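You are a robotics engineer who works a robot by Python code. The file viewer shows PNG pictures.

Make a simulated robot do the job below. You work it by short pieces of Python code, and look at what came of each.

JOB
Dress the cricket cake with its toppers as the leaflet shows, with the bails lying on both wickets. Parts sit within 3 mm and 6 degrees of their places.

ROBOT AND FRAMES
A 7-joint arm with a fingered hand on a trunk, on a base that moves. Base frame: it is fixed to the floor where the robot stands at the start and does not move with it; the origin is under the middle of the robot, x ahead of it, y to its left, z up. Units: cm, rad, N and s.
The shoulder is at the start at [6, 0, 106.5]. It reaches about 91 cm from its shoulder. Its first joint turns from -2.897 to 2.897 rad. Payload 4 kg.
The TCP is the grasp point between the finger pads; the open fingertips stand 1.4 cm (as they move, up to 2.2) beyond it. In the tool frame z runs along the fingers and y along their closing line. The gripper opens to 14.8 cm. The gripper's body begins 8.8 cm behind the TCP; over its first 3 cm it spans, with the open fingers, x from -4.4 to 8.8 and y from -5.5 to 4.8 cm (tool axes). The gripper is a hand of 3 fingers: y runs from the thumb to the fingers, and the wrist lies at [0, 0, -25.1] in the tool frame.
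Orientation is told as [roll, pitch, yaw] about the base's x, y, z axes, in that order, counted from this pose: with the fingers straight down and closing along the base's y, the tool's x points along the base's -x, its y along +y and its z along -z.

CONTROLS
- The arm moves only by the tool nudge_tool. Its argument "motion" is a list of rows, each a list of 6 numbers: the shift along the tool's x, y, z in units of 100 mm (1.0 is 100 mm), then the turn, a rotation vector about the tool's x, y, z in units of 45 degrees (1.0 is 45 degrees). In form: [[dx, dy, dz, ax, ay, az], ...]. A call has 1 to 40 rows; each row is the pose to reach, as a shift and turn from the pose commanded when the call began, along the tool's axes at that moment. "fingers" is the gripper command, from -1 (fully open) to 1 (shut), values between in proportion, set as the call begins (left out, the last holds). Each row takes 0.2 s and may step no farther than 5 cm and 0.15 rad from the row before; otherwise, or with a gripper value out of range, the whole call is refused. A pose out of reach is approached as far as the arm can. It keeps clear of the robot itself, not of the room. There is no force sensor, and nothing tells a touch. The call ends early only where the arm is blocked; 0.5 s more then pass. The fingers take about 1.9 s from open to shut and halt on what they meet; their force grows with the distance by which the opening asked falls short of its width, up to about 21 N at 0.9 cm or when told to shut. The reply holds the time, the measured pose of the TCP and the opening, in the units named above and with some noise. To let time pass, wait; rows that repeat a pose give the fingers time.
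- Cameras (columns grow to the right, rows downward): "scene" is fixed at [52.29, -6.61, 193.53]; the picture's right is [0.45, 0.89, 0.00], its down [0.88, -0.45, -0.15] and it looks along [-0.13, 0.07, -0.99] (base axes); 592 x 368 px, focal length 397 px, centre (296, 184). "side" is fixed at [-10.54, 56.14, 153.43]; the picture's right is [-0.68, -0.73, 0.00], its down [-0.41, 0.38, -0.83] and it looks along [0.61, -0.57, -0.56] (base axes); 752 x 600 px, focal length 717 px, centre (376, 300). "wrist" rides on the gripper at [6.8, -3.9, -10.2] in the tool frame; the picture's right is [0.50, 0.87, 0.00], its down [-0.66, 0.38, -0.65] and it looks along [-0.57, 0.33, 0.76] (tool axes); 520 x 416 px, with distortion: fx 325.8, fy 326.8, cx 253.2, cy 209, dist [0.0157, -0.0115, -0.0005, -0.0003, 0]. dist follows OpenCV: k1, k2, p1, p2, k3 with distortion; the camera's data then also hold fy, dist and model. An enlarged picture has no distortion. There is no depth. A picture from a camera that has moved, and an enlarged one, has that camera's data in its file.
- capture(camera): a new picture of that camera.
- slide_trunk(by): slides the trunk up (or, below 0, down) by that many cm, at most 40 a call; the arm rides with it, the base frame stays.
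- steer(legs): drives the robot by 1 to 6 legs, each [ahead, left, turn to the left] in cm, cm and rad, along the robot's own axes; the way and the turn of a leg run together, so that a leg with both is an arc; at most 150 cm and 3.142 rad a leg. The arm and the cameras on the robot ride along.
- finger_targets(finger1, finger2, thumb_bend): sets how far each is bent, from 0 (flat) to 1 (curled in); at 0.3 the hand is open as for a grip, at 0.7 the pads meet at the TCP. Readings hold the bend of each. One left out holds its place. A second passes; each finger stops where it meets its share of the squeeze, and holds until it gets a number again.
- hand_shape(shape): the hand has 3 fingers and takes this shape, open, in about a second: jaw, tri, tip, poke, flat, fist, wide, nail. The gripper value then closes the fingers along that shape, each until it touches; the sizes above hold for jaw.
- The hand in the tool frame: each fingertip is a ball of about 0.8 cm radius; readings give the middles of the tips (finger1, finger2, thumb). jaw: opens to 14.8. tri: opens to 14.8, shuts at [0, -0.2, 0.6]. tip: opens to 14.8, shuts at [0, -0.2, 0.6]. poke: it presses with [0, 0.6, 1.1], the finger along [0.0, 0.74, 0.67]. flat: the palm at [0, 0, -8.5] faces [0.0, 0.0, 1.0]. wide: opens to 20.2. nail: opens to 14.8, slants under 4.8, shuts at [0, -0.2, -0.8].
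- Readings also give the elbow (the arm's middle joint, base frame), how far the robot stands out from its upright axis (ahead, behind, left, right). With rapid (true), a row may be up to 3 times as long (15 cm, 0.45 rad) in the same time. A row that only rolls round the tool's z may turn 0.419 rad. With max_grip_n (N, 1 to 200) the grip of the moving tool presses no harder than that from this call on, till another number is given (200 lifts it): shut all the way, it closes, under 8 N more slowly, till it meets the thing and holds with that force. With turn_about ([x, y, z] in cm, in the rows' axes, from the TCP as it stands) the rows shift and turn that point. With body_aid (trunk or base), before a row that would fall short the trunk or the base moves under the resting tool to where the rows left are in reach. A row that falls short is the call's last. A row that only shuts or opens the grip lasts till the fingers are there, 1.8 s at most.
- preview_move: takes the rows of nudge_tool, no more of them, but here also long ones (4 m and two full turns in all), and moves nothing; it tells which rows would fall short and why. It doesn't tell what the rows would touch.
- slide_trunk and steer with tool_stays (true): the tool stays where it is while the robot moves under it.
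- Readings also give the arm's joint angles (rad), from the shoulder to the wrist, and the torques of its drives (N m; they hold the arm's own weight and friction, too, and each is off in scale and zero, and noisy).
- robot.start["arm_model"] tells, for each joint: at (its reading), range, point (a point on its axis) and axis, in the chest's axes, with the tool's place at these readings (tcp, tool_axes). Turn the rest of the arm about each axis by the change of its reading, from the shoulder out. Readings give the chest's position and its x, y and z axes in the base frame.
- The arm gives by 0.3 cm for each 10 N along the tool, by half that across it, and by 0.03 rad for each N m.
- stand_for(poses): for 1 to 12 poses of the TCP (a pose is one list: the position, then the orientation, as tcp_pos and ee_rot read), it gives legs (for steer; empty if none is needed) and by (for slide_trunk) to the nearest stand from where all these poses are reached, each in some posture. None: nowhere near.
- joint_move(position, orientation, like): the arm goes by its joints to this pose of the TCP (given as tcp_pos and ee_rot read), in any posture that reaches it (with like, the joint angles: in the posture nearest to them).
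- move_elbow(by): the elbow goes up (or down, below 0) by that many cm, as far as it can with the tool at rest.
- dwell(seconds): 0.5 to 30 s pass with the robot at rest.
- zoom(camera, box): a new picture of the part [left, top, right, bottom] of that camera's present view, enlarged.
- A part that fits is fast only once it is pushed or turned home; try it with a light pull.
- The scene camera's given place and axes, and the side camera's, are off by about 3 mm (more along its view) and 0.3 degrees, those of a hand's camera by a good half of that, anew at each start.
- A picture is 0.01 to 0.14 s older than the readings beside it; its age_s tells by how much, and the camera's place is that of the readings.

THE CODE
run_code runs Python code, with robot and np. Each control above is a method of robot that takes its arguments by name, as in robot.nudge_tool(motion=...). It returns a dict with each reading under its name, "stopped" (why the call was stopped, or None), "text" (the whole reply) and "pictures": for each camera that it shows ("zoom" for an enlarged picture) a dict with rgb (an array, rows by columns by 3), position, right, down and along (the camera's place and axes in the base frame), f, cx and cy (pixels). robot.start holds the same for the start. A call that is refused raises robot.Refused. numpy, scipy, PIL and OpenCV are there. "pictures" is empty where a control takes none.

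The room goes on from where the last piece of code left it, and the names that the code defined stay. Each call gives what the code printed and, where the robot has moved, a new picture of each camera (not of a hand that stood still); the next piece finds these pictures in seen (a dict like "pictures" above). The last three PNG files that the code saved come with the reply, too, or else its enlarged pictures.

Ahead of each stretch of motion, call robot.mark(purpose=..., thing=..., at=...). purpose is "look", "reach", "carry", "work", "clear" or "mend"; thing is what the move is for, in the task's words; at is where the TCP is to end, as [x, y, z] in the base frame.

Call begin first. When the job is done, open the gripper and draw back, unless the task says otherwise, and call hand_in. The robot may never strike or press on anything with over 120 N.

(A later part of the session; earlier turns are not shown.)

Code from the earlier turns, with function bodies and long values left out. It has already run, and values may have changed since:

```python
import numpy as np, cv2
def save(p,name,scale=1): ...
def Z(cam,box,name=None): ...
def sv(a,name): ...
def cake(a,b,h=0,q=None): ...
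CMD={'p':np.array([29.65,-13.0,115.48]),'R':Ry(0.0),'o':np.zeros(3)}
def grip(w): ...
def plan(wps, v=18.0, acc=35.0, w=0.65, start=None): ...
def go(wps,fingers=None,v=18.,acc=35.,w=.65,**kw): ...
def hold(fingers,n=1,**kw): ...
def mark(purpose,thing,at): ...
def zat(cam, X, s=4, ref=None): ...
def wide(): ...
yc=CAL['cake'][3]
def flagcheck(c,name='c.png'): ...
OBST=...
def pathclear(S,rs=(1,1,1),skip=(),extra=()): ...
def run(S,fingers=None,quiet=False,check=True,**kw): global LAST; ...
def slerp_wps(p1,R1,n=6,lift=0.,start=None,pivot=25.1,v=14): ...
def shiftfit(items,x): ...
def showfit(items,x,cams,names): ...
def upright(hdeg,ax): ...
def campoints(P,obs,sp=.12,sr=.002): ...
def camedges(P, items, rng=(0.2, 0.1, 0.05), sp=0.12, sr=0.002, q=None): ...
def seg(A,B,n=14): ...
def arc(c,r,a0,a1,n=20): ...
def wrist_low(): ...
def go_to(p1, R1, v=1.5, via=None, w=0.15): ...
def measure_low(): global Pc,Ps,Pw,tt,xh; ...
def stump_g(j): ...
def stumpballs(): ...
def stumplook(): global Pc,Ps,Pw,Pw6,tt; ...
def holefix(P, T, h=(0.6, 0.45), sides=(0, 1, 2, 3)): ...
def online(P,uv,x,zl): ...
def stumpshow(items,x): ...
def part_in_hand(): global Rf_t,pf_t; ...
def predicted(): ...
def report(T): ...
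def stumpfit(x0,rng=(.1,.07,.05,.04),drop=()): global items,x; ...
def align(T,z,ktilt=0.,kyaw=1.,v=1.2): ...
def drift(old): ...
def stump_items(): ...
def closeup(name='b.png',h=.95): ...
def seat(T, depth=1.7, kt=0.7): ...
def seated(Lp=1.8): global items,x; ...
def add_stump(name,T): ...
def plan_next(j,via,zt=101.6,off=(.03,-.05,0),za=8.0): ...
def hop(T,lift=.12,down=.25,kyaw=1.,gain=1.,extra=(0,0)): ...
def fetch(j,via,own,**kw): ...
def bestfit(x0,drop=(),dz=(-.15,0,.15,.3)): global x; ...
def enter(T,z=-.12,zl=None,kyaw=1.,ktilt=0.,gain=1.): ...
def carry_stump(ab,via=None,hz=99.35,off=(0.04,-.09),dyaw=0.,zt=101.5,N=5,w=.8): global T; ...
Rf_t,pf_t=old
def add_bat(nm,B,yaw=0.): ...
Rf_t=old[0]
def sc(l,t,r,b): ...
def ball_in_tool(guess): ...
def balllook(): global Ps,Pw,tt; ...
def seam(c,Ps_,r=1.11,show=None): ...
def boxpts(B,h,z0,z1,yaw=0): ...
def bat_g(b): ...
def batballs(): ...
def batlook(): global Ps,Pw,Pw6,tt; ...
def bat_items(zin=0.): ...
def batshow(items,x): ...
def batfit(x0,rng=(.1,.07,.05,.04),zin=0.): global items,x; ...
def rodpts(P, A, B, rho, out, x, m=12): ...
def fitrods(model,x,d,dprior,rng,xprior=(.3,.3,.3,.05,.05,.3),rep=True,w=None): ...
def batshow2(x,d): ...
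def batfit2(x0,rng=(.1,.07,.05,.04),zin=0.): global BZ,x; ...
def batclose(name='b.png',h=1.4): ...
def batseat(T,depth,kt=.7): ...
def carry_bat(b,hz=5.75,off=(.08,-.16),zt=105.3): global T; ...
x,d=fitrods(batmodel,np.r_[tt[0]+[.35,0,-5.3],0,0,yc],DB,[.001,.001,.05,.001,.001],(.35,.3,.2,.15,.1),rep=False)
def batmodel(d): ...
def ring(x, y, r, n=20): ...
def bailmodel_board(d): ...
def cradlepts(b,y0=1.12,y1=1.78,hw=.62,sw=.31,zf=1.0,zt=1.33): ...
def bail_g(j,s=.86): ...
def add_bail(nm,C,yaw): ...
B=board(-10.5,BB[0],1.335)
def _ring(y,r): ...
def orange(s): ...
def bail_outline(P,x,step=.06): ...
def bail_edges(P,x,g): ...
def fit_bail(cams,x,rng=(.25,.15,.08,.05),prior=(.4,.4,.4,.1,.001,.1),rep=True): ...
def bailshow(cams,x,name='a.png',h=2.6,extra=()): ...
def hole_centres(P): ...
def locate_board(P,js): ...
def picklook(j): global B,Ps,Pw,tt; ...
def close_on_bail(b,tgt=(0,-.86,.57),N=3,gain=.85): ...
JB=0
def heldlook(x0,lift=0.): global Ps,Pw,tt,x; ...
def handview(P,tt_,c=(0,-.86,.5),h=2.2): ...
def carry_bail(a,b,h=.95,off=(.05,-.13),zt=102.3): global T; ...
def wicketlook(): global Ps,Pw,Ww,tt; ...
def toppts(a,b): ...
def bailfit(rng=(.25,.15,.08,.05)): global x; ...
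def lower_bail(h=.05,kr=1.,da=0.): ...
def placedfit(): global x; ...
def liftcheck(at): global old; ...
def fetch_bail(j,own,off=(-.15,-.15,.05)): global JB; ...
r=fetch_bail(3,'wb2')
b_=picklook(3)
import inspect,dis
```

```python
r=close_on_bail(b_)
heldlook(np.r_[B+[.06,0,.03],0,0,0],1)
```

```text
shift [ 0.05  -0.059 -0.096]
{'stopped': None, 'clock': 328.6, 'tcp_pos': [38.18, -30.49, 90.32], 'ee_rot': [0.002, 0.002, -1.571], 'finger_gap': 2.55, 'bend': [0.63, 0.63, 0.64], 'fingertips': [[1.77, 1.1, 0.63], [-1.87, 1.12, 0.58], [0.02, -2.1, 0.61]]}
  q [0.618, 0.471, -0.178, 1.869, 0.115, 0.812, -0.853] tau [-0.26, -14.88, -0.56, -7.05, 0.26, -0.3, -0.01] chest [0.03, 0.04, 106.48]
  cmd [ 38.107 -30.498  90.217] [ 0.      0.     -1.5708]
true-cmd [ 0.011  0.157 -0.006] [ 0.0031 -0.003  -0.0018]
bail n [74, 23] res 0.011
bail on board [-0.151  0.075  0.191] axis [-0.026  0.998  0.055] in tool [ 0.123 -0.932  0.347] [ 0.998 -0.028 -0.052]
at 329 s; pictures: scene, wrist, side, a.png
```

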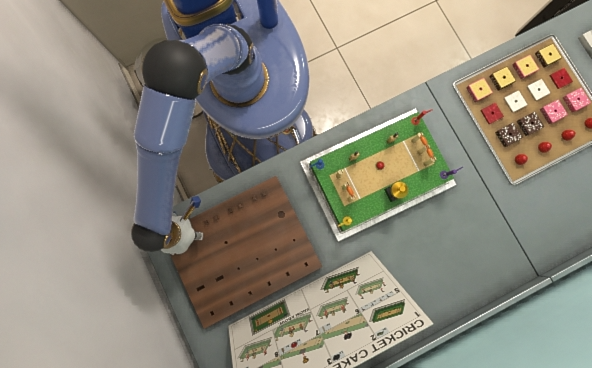

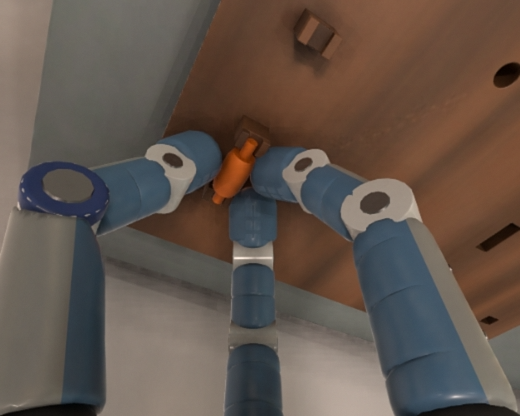

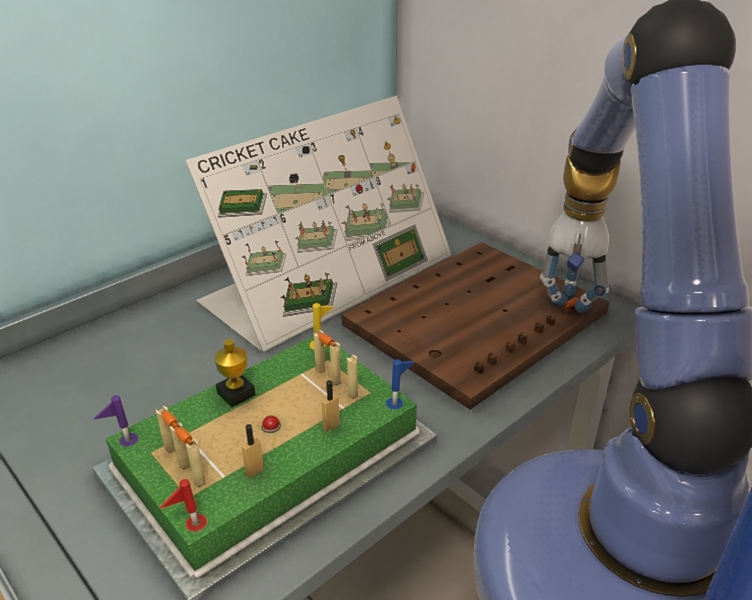

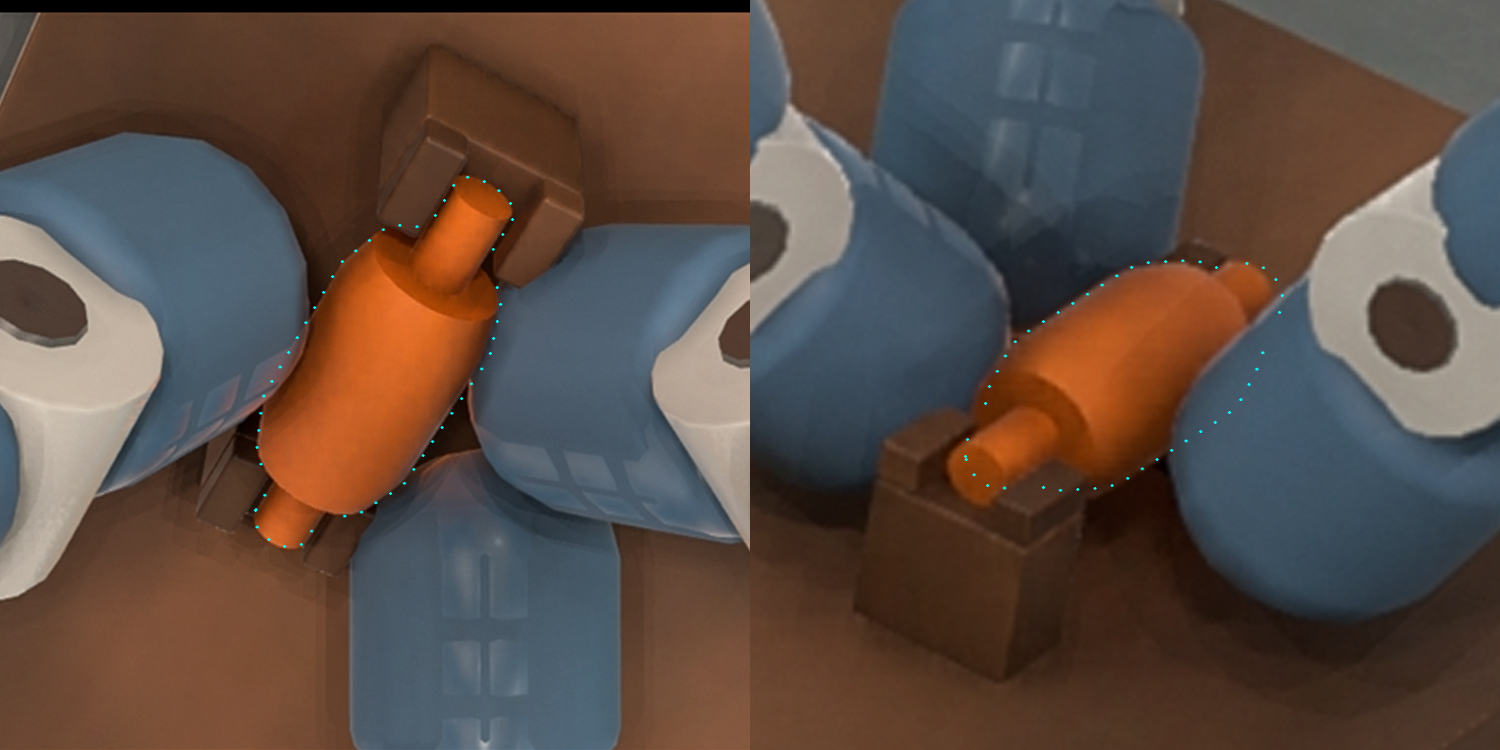

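```python
r=hold(1.0,1,max_grip_n=3)
heldlook(np.r_[B+[.06,0,.03],0,0,0],1)
```

```text
{'stopped': None, 'clock': 330.1, 'tcp_pos': [38.25, -30.43, 90.17], 'ee_rot': [0.003, 0.002, -1.57], 'finger_gap': 1.38, 'bend': [0.7, 0.7, 0.62], 'fingertips': [[0.56, 0.36, 0.6], [-0.69, 0.45, 0.6], [0.08, -2.22, 0.46]]}
  q [0.618, 0.471, -0.178, 1.868, 0.115, 0.812, -0.853] tau [0.07, -13.84, -1.2, -6.24, -0.04, 0.05, 0.0] chest [0.05, 0.04, 106.48]
  cmd [ 38.107 -30.498  90.217] [ 0.      0.     -1.5708]
true-cmd [ 0.078  0.155 -0.069] [ 0.002  -0.0029 -0.0021]
bail n [65, 32] res 0.0101
bail on board [-0.155  0.023  0.17 ] axis [-0.026  0.999  0.042] in tool [ 0.072 -1.002  0.305] [ 0.999 -0.028 -0.04 ]
at 330 s; pictures: scene, wrist, side, a.png
```

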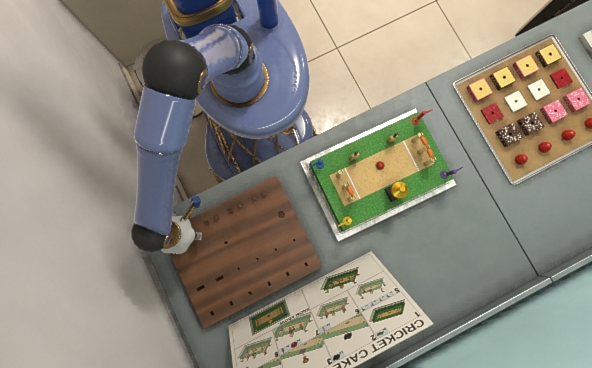

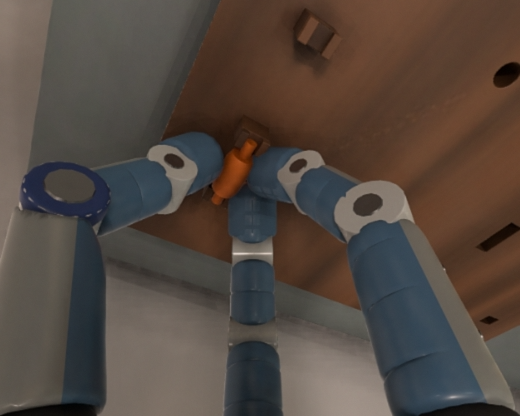

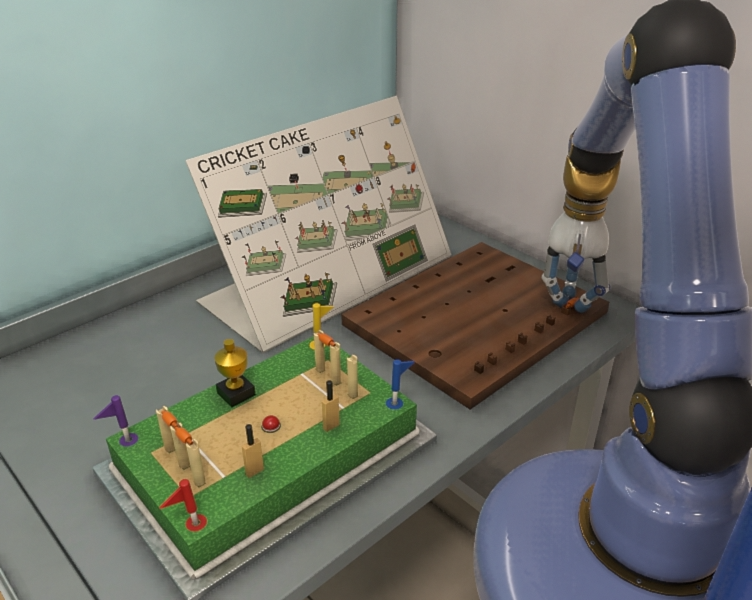

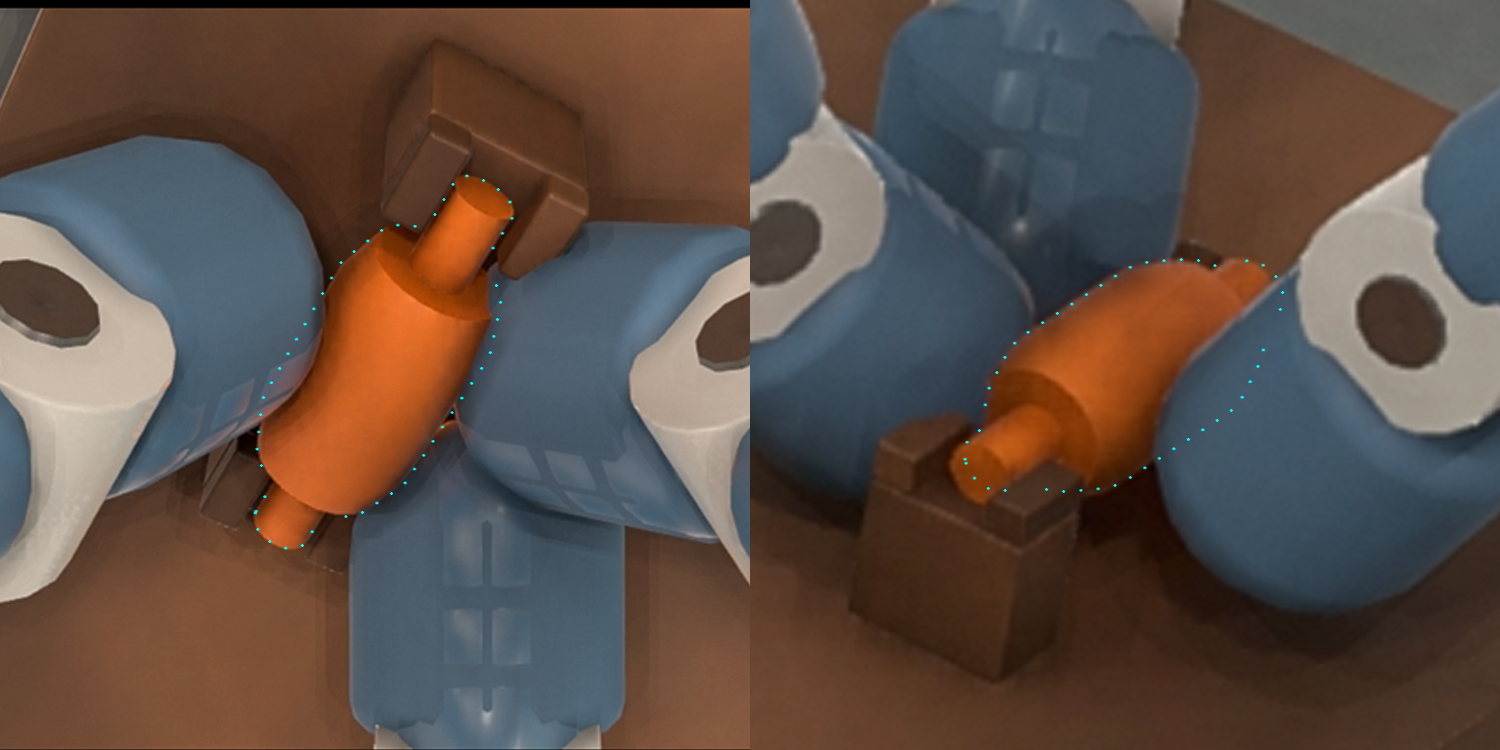

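```python
liftcheck(cake(-1.7,-11-.86,6.5))
```

```text
true-cmd [0.256 0.163 0.165] [ 0.0025 -0.0023 -0.0016]
bail n [82, 39] res 0.0094
bail on board [ 0.134 -0.338  0.711] axis [-0.03   0.999 -0.013] in tool [-0.296 -0.89   0.798] [ 0.999 -0.031  0.016]
in-hand drift: tip [-0.369  0.112  0.493] rot [-0.0023 -0.0558 -0.003 ] axis [ 0.016  0.002 -1.   ] gap 1.38 [[0.58, 0.27, 0.56], [-0.71, 0.33, 0.65], [0.08, -2.22, 0.46]] 331.2
at 331 s; pictures: scene, wrist, side, a.png, b.png
```

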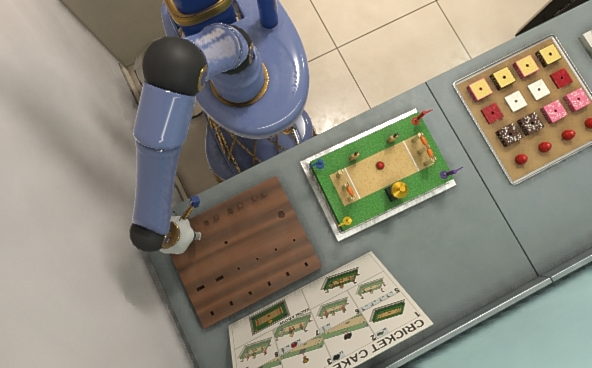

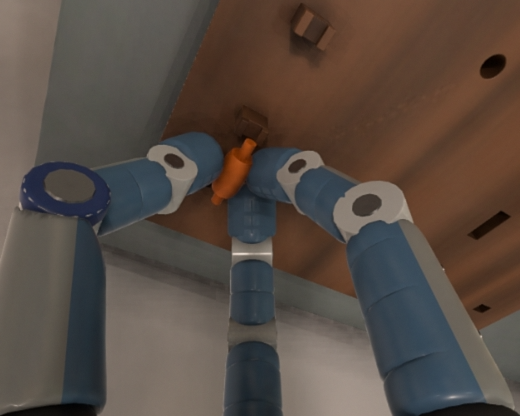

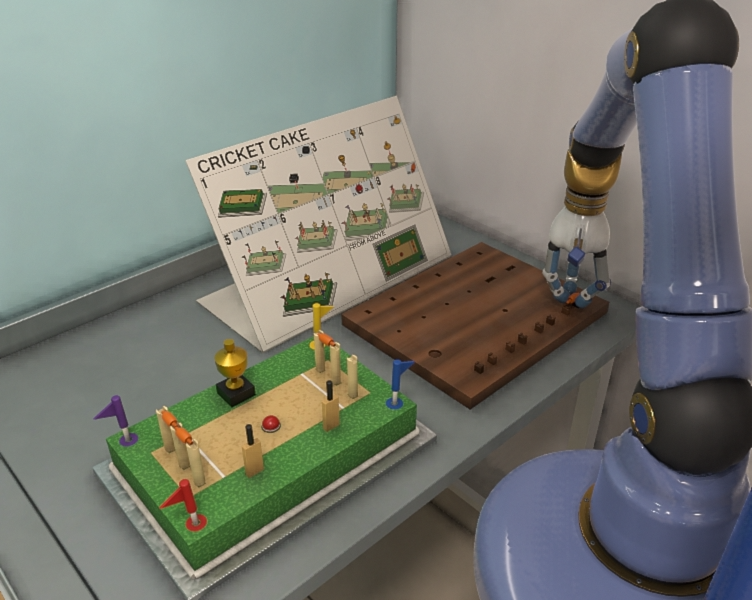

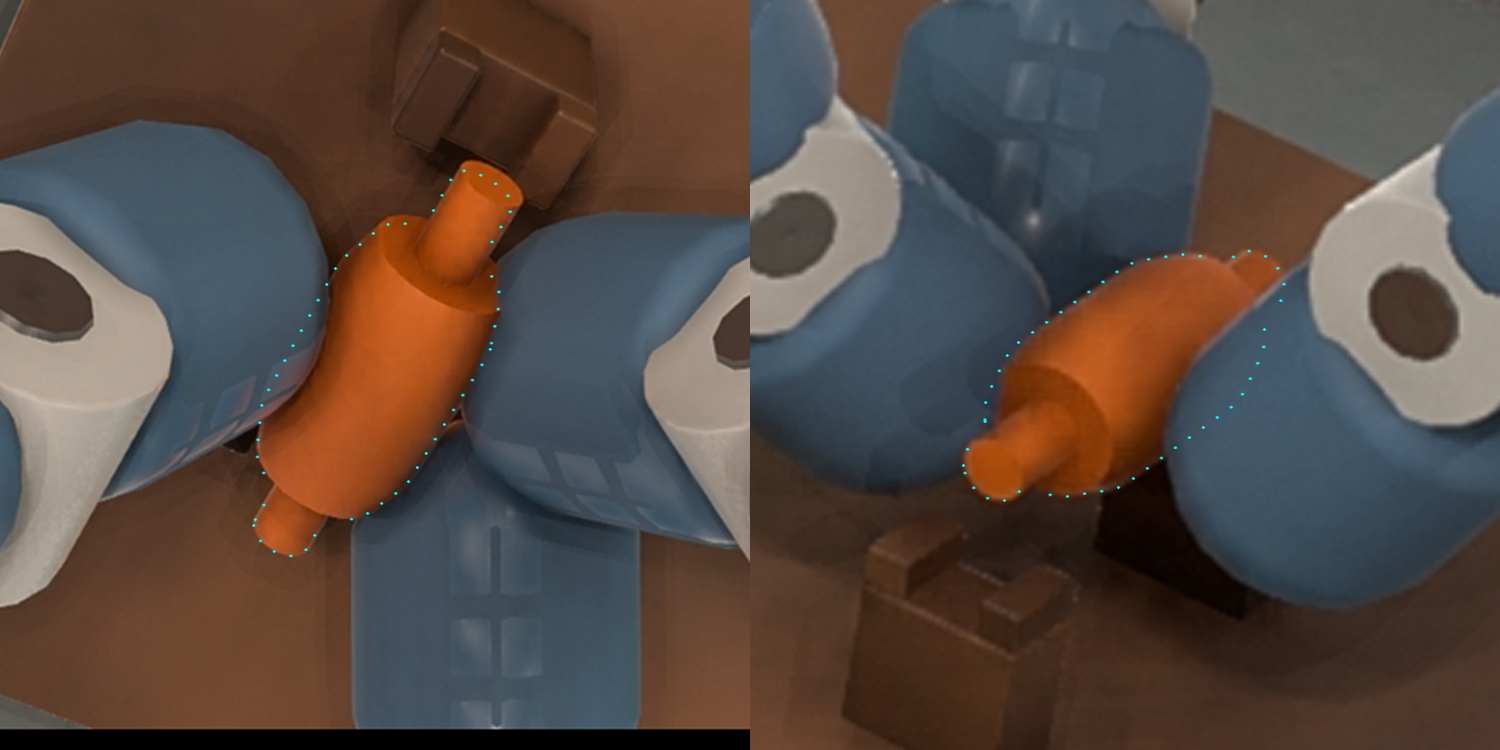

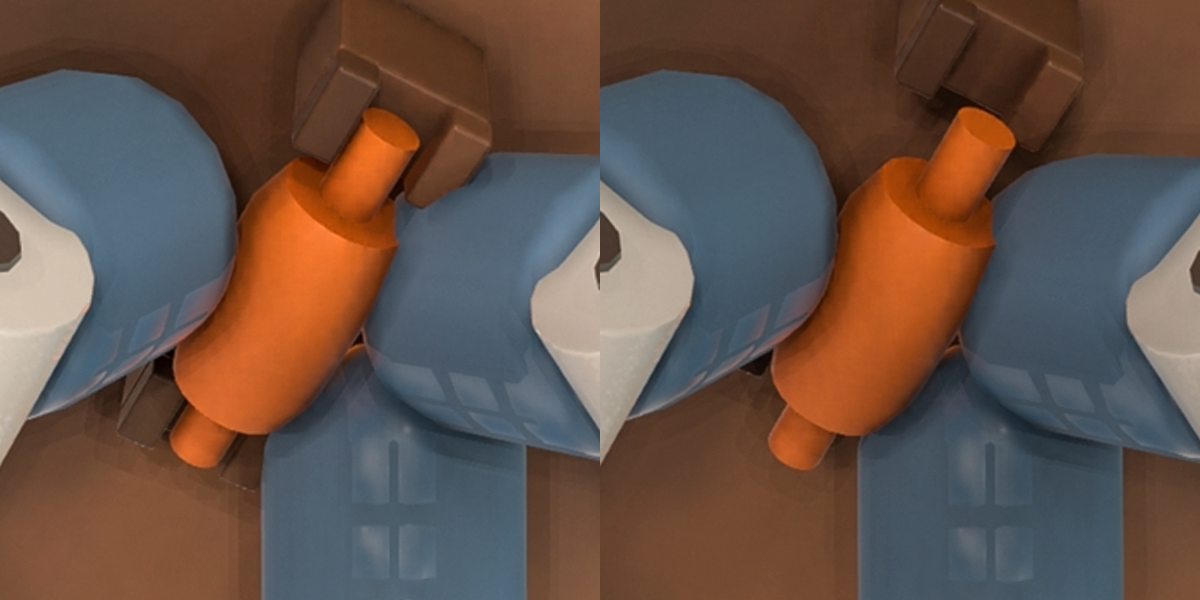

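```python
print(pf_t, Rf_t)
pf_t=0.68*pf_t+0.32*np.array([0.072,-1.002,0.305]); print(pf_t)
OBST.pop('bl3',None); r=carry_bail(-1.7,-11,off=(-.13,-.16)); wicketlook(); e=bailfit()
```

```text
[-0.2963526  -0.89022129  0.79842722] [[ 0.0314099   0.99938339  0.01586371]
 [ 0.99950746 -0.03144151  0.00183882]
 [ 0.0023346   0.01580154 -0.99987413]]
[-0.17847977 -0.92599048  0.64053051]
axis at target [ 1.     0.    -0.016]
22 {'s5': (0.16, 'bail', 22.0), 's4': (0.29, 'bail', 22.0), 'wb2': (0.62, 'bail', 22.0), 's3': (2.77, 'f10.75', 22.0), 'blue': (2.86, 'f21', 22.0)}
{'stopped': None, 'clock': 335.9, 'tcp_pos': [44.14, 10.39, 99.75], 'ee_rot': [0.001, -0.001, 3.086], 'finger_gap': 1.38, 'bend': [0.71, 0.7, 0.62], 'fingertips': [[0.5, 0.13, 0.64], [-0.71, 0.33, 0.65], [0.08, -2.22, 0.46]]}
  q [-0.218, 0.194, 0.051, 1.937, -0.01, 1.012, 1.901] tau [-0.12, -11.19, -0.18, -7.62, 0.07, -0.11, 0.02] chest [0.05, 0.05, 106.48]
  cmd [43.976 10.222 99.677] [ 0.      0.     -3.2022]
locate n 92 med err 0.0095 q [ 0.0524 -0.0959  0.1409 -0.0088 -0.007  -0.002 ]
true-cmd [ 0.176  0.145 -0.029] [0.0016 0.0103 0.0029]
bail n [84, 64] res 0.0079
bail error [0.193 0.003 1.104] axis [ 0.9995  0.0318 -0.0079]
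at 336 s; pictures: scene, wrist, side, a.png
```

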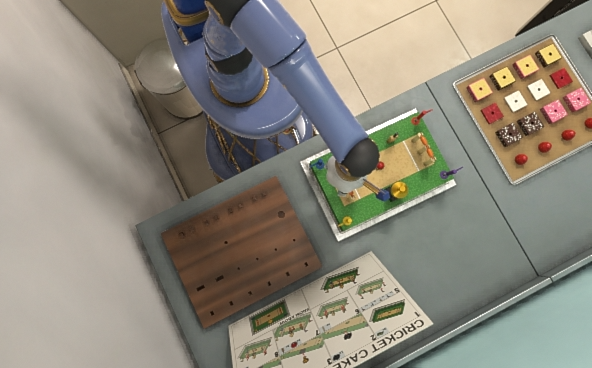

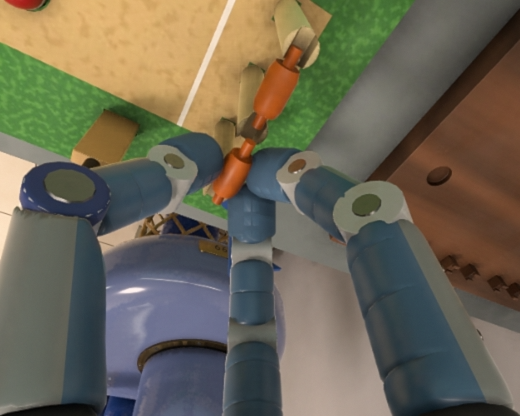

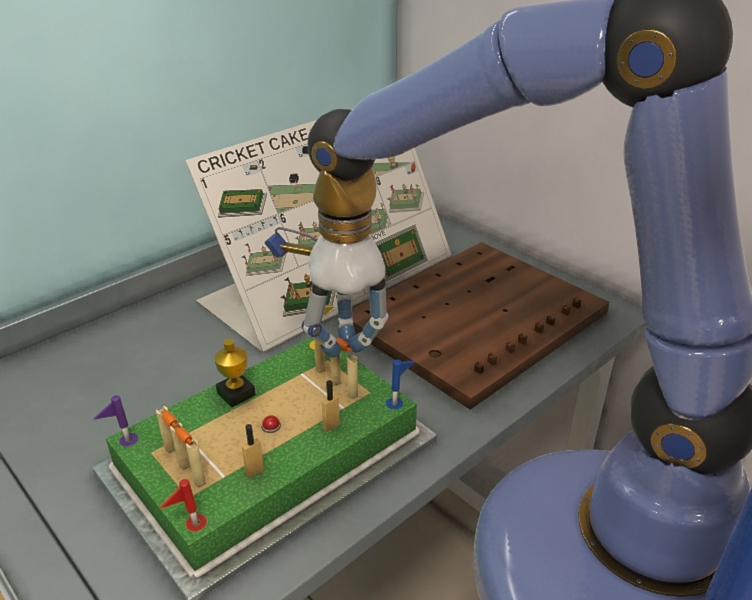

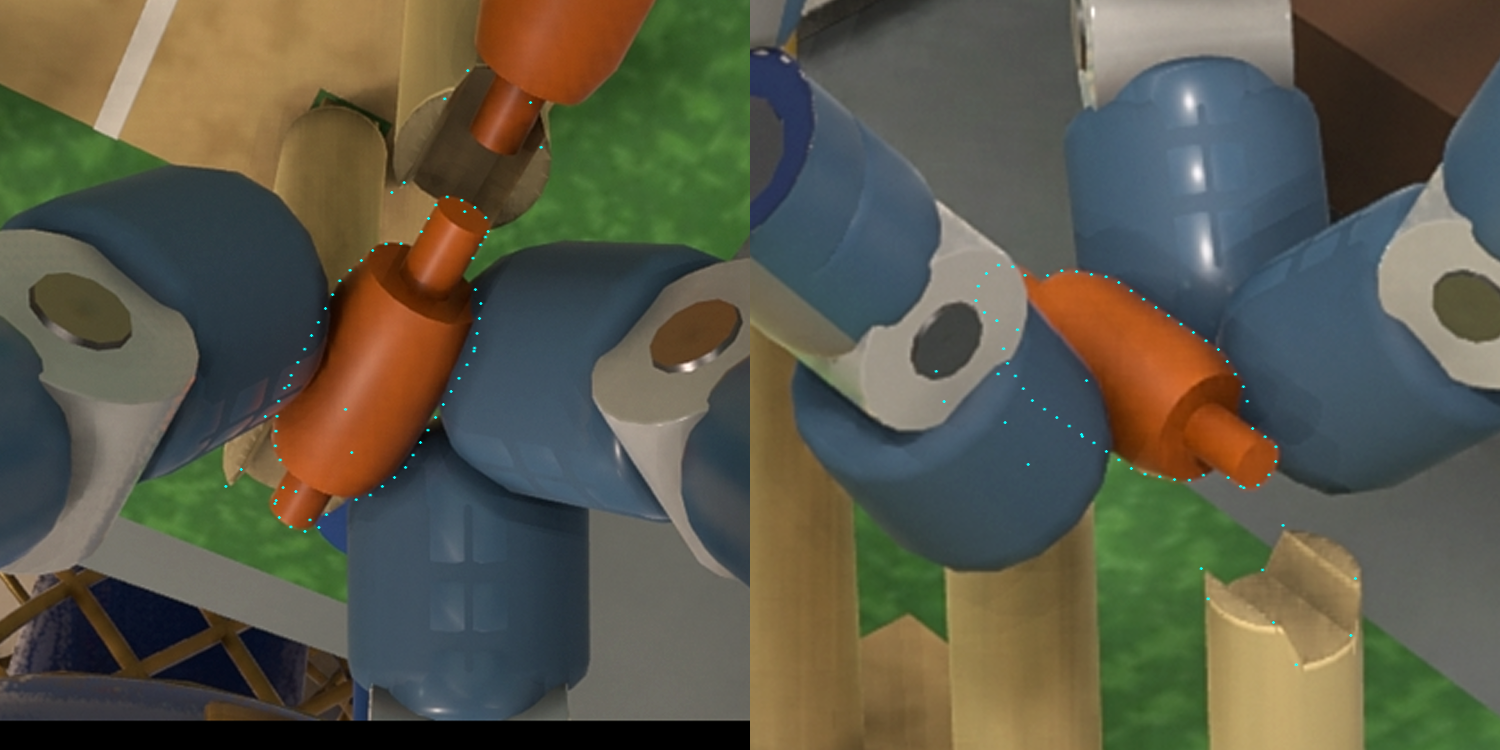

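```python
lower_bail(.04,da=0.0); wicketlook(); e=bailfit()
```

```text
locate n 90 med err 0.0091 q [ 0.1034 -0.2199 -0.0554 -0.0089 -0.0058 -0.0016]
true-cmd [ 0.171  0.133 -0.075] [ 0.0023  0.0093 -0.0034]
bail n [83, 59] res 0.0045
bail error [-0.006  0.005 -0.021] axis [ 0.9998 -0.0211 -0.    ]
at 337 s; pictures: scene, wrist, side, a.png
```

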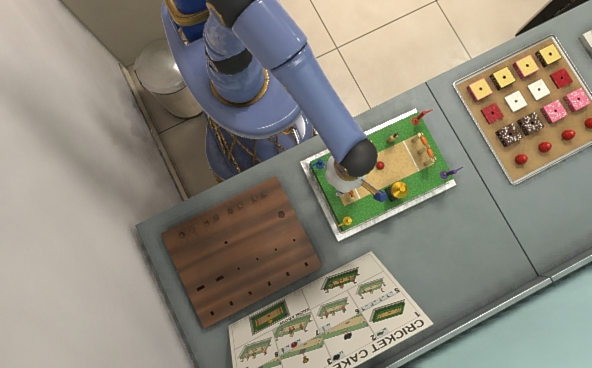

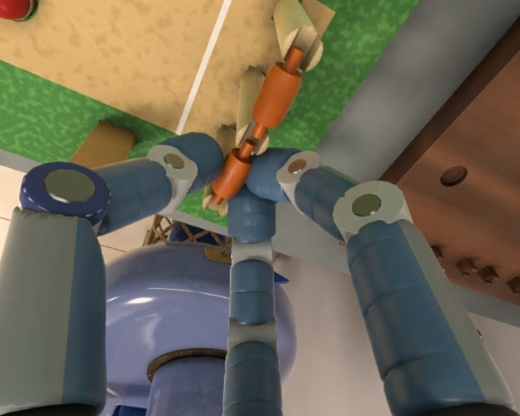

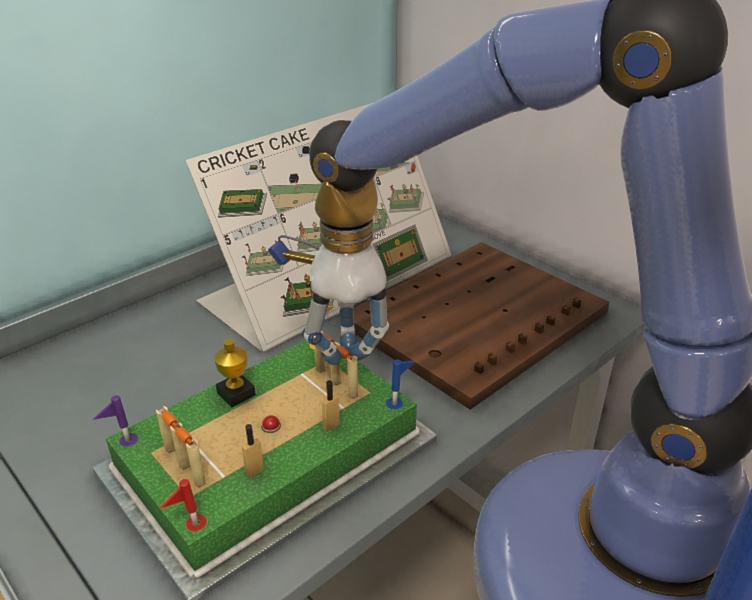

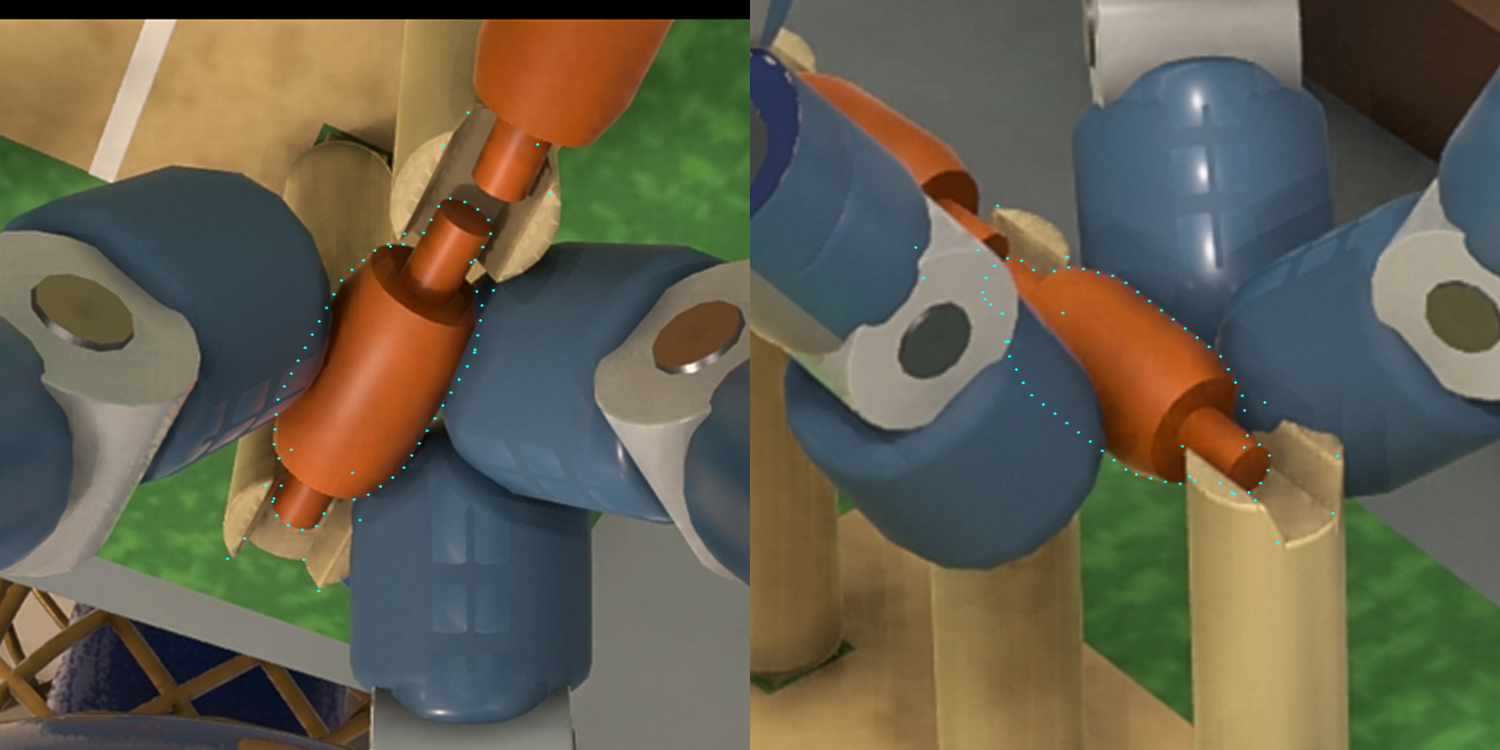

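```python
mark('clear','bail',CMD['p']+[0,0,3.5]); r=hold(grip(4.2),1); wicketlook(); e=placedfit()
```

```text
{'stopped': None, 'clock': 339.1, 'tcp_pos': [43.78, 10.32, 98.59], 'ee_rot': [0.0, 0.001, 3.048], 'finger_gap': 4.22, 'bend': [0.59, 0.59, 0.58], 'fingertips': [[2.56, 1.45, 0.59], [-2.46, 1.44, 0.59], [-0.01, -2.84, 0.59]]}
  q [-0.223, 0.202, 0.047, 1.963, -0.01, 0.976, 1.941] tau [-0.02, -10.83, -0.13, -7.55, 0.04, -0.05, 0.02] chest [0.04, 0.05, 106.48]
  cmd [43.753 10.226 98.613] [ 0.      0.     -3.2341]
locate n 99 med err 0.0091 q [ 0.0925 -0.2079 -0.0569 -0.0076 -0.0055 -0.0014]
true-cmd [ 0.164  0.142 -0.067] [ 0.0027  0.0079 -0.0033]
bail n [107, 98] res 0.007
bail error [ 0.005  0.025 -0.02 ] axis [0.9987 0.0501 0.0005]
at 339 s; pictures: scene, wrist, side, a.png
```

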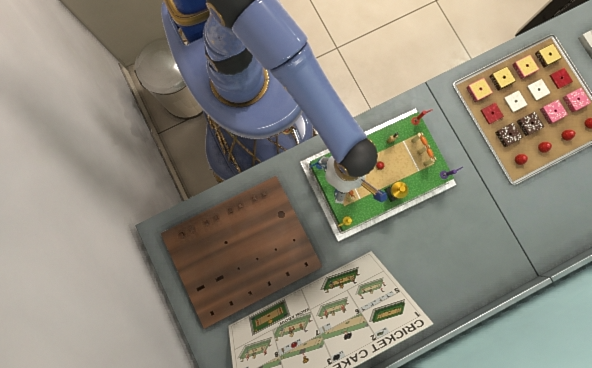

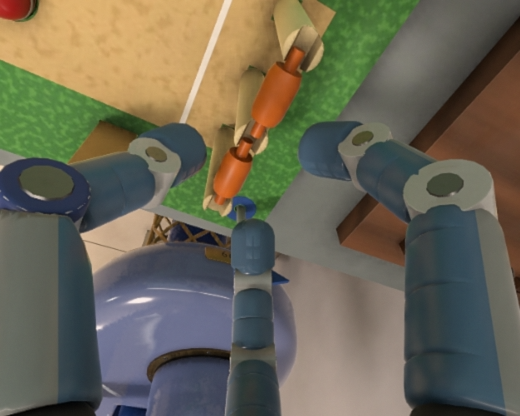

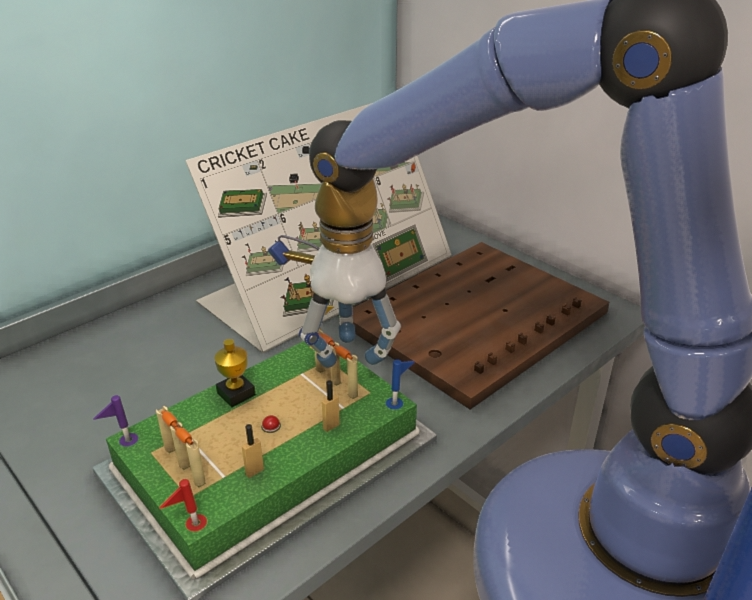

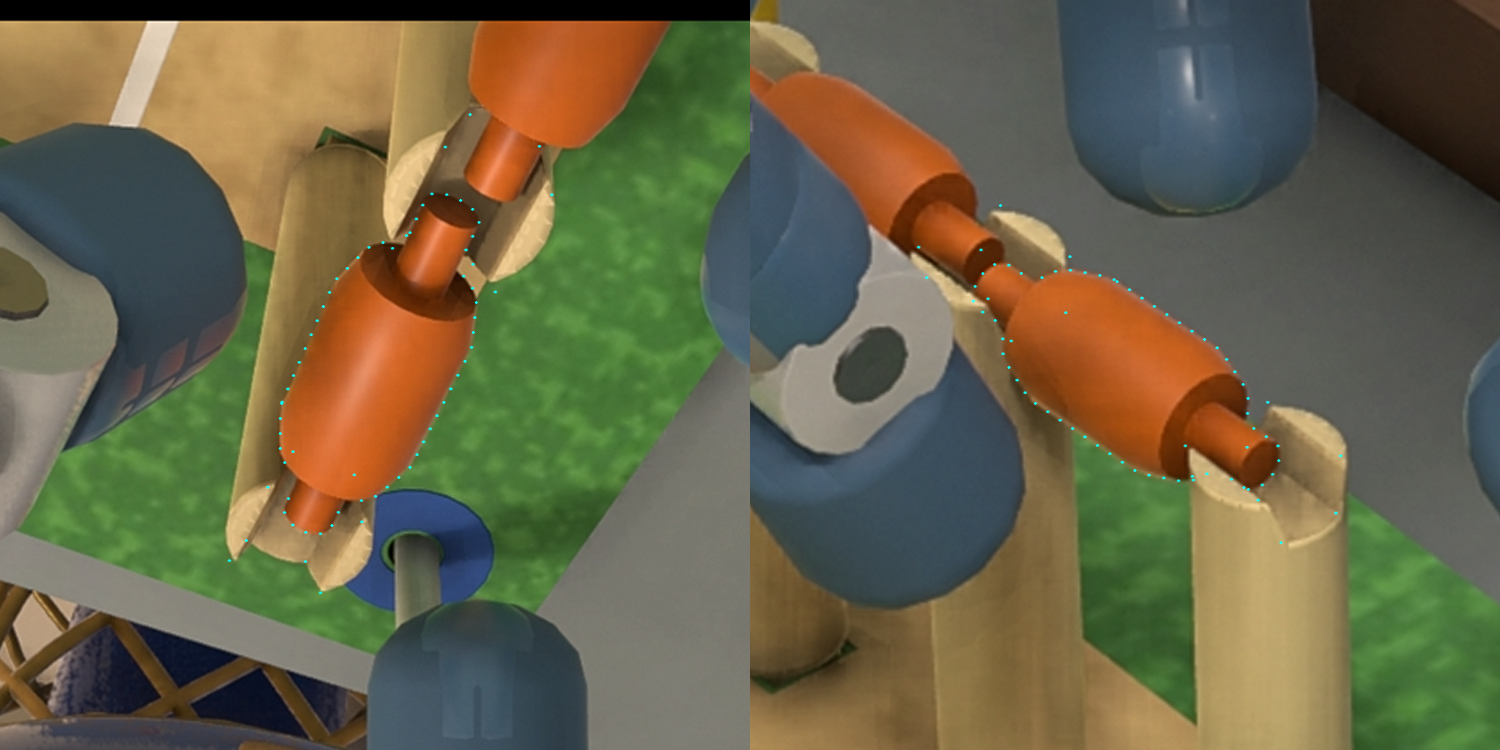

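```python
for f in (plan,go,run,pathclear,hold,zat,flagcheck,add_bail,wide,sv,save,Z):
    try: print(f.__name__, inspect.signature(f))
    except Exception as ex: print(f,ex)
dis.dis(fetch_bail)
print(CMD)
```

```text
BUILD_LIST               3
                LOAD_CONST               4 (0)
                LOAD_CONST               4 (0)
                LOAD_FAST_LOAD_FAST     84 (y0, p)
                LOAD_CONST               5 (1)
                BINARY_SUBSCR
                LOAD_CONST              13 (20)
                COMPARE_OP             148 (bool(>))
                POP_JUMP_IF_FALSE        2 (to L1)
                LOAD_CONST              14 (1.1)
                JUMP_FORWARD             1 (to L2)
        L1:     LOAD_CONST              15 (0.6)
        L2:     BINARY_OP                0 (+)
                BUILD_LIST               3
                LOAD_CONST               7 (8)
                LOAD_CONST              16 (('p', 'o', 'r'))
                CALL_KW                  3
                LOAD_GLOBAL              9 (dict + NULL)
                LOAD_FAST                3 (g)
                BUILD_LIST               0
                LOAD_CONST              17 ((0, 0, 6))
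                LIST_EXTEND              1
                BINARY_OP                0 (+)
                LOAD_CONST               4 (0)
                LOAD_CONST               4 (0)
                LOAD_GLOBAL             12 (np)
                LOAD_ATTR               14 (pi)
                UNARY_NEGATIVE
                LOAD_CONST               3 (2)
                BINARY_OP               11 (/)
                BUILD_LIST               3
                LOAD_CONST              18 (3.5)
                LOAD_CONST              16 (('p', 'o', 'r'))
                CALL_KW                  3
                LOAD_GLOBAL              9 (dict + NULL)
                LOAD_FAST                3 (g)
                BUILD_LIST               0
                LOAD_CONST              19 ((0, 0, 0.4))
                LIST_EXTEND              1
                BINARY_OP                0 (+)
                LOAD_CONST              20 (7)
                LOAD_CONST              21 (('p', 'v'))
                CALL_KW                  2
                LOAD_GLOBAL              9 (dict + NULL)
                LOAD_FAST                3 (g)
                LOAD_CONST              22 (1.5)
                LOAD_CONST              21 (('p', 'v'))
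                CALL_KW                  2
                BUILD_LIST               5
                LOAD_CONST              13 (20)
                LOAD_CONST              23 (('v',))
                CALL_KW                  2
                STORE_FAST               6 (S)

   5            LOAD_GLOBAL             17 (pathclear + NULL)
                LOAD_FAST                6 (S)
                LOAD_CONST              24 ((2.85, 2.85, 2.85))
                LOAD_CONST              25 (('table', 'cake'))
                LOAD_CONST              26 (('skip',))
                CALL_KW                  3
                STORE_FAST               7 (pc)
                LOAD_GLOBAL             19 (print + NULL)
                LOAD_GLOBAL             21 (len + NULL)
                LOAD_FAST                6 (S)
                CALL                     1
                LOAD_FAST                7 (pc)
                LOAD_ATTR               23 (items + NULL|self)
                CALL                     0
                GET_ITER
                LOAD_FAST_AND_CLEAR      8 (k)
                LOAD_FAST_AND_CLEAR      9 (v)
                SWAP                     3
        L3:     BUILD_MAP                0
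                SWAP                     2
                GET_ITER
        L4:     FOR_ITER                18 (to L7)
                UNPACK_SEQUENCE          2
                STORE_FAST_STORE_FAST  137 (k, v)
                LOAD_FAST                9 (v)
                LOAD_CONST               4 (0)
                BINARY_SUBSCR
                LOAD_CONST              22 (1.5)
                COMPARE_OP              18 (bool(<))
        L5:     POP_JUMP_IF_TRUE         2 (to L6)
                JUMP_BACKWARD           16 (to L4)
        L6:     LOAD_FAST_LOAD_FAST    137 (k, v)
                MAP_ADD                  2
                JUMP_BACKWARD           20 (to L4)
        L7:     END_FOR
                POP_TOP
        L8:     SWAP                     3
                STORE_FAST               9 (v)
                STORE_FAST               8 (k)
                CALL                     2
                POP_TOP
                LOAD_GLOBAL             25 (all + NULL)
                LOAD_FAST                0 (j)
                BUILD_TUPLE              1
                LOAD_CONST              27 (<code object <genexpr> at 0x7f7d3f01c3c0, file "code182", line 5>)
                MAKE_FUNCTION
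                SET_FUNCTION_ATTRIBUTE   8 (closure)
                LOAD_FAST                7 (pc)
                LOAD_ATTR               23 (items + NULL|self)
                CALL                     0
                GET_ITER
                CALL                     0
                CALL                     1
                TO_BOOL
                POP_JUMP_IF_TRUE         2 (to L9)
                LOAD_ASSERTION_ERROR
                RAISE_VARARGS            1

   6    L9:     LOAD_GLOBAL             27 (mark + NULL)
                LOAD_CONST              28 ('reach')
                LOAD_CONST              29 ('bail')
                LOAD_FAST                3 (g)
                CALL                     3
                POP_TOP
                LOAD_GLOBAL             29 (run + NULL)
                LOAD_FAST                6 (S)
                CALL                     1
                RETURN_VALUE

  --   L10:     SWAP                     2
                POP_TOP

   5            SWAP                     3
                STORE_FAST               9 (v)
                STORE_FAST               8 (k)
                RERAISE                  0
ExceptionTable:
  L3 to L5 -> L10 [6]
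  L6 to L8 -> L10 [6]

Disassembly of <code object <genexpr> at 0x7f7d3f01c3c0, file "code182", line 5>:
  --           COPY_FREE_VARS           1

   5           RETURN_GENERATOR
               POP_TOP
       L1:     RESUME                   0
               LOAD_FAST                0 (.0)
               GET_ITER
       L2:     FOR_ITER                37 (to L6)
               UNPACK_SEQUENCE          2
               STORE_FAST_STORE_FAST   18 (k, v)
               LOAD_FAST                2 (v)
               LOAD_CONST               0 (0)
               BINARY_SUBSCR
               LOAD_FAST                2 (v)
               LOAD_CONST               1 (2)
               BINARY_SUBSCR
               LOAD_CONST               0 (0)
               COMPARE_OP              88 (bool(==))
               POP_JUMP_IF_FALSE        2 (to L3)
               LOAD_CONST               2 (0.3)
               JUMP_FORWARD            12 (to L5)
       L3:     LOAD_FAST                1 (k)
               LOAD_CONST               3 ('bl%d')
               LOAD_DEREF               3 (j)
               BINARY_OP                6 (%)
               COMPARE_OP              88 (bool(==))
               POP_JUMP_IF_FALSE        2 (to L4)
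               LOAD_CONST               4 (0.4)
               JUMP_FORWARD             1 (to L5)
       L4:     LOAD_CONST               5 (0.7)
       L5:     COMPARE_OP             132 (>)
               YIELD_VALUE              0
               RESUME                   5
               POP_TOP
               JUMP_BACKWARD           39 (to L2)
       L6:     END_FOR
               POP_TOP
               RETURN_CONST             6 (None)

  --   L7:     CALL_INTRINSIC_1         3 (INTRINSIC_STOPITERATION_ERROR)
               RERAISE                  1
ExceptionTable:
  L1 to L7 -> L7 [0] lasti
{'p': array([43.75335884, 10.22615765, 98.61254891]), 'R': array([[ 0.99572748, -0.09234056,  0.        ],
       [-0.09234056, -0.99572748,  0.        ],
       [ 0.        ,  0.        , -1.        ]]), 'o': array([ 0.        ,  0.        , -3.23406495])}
at 339 s; pictures: none, as the robot has not moved
```

```python
add_bail('wb3',x[:3].copy(),yc+np.pi/2)
p=CMD['p'].copy(); o=CMD['o'].copy()
S1=plan([dict(p=p+[0,0,1.5],v=6),dict(p=p+[0,0,6.0],v=15)],v=15)
pc=pathclear(S1,(2.85,2.85,2.85),skip=('table','cake')); print(len(S1),{k:v for k,v in pc.items() if v[0]<1.5})
print(np.round(S1,2))
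assert all(v[0]>0.25 for v in pc.values())
END=np.array([42.,-8.,116.])
mark('clear','cake',END)
r=run(S1)
S2=plan([dict(p=p+[0,-1,12],r=5),dict(p=END)],v=20)
print(np.round(S2,2))
r=run(S2,-1.0)
```

```text
5 {'blue': (0.78, 'f21', 0.0), 's4': (1.03, 'th0', 0.0), 's5': (1.0, 'th0', 0.0), 'wb2': (1.29, 'f10', 0.0), 'wb3': (0.32, 'th0', 0.0)}
[[ 43.75  10.23  99.2    0.     0.    -3.23]
 [ 43.75  10.23 100.33   0.     0.    -3.23]
 [ 43.75  10.23 102.24   0.     0.    -3.23]
 [ 43.75  10.23 104.02   0.     0.    -3.23]
 [ 43.75  10.23 104.61   0.     0.    -3.23]]
{'stopped': None, 'clock': 340.6, 'tcp_pos': [43.85, 10.25, 104.57], 'ee_rot': [0.0, 0.001, 3.048], 'finger_gap': 4.18, 'bend': [0.59, 0.59, 0.58], 'fingertips': [[2.56, 1.45, 0.59], [-2.46, 1.44, 0.59], [-0.01, -2.84, 0.59]]}
  q [-0.223, 0.133, 0.045, 1.854, -0.005, 1.155, 1.934] tau [-0.33, -10.62, 0.05, -7.8, 0.03, -0.05, 0.05] chest [0.05, 0.04, 106.48]
  cmd [ 43.753  10.226 104.613] [ 0.      0.     -3.2341]
[[ 43.75  10.12 105.25   0.     0.    -3.23]
 [ 43.74   9.69 107.15   0.     0.    -3.23]
 [ 43.62   8.08 109.93   0.     0.    -3.23]
 [ 43.31   4.87 111.97   0.     0.    -3.23]
 [ 42.94   1.21 113.12   0.     0.    -3.23]
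 [ 42.56  -2.45 114.26   0.     0.    -3.23]
 [ 42.25  -5.53 115.23   0.     0.    -3.23]
 [ 42.06  -7.38 115.81   0.     0.    -3.23]
 [ 42.    -8.   116.     0.     0.    -3.23]]
{'stopped': None, 'clock': 342.7, 'tcp_pos': [42.02, -7.88, 115.88], 'ee_rot': [-0.002, 0.001, 3.049], 'finger_gap': 14.83, 'bend': [0.3, 0.3, 0.3], 'fingertips': [[7.11, 4.13, 0.59], [-7.13, 4.09, 0.62], [0.06, -8.17, 0.63]]}
  q [0.04, 0.021, -0.185, 1.632, 0.005, 1.489, 1.44] tau [-0.38, -8.81, -0.08, -8.43, -0.01, -0.06, 0.03] chest [0.04, 0.04, 106.48]
  cmd [ 42.  -8. 116.] [ 0.      0.     -3.2341]
at 343 s; pictures: scene, wrist, side
```

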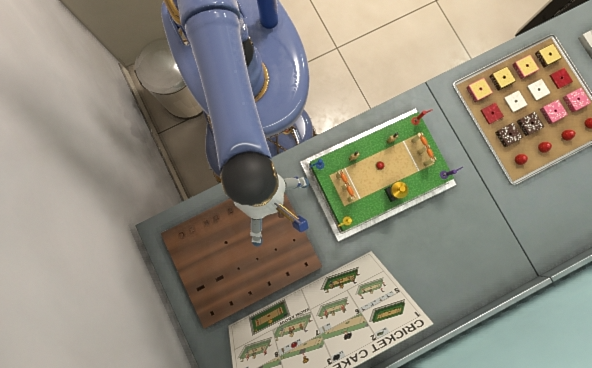

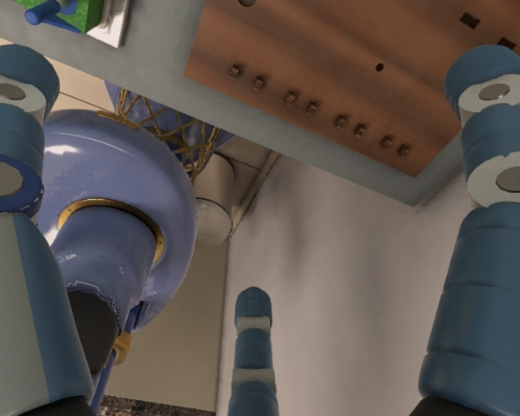

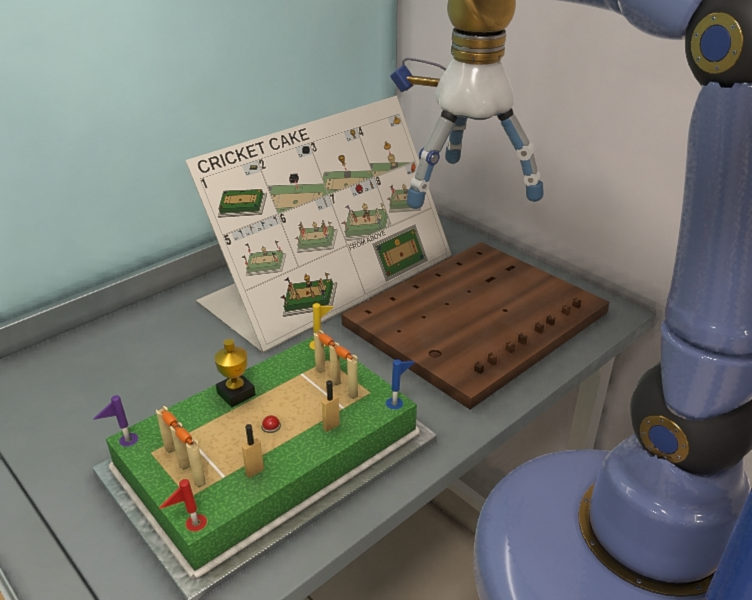

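```python
from PIL import Image
def zz(cam,box):
    return robot.zoom(camera=cam,box=box)['pictures']['zoom']['rgb']
A_=zz('side',[85,285,445,590]); B_=zz('side',[265,215,440,335]); C_=zz('scene',[295,100,465,245])
print(A_.shape,B_.shape,C_.shape)
Image.fromarray(A_).save('f1.png'); Image.fromarray(B_).save('f2.png'); Image.fromarray(C_).save('f3.png')
```

```text
(600, 752, 3) (600, 752, 3) (368, 592, 3)
at 343 s; pictures: f1.png, f2.png, f3.png
```

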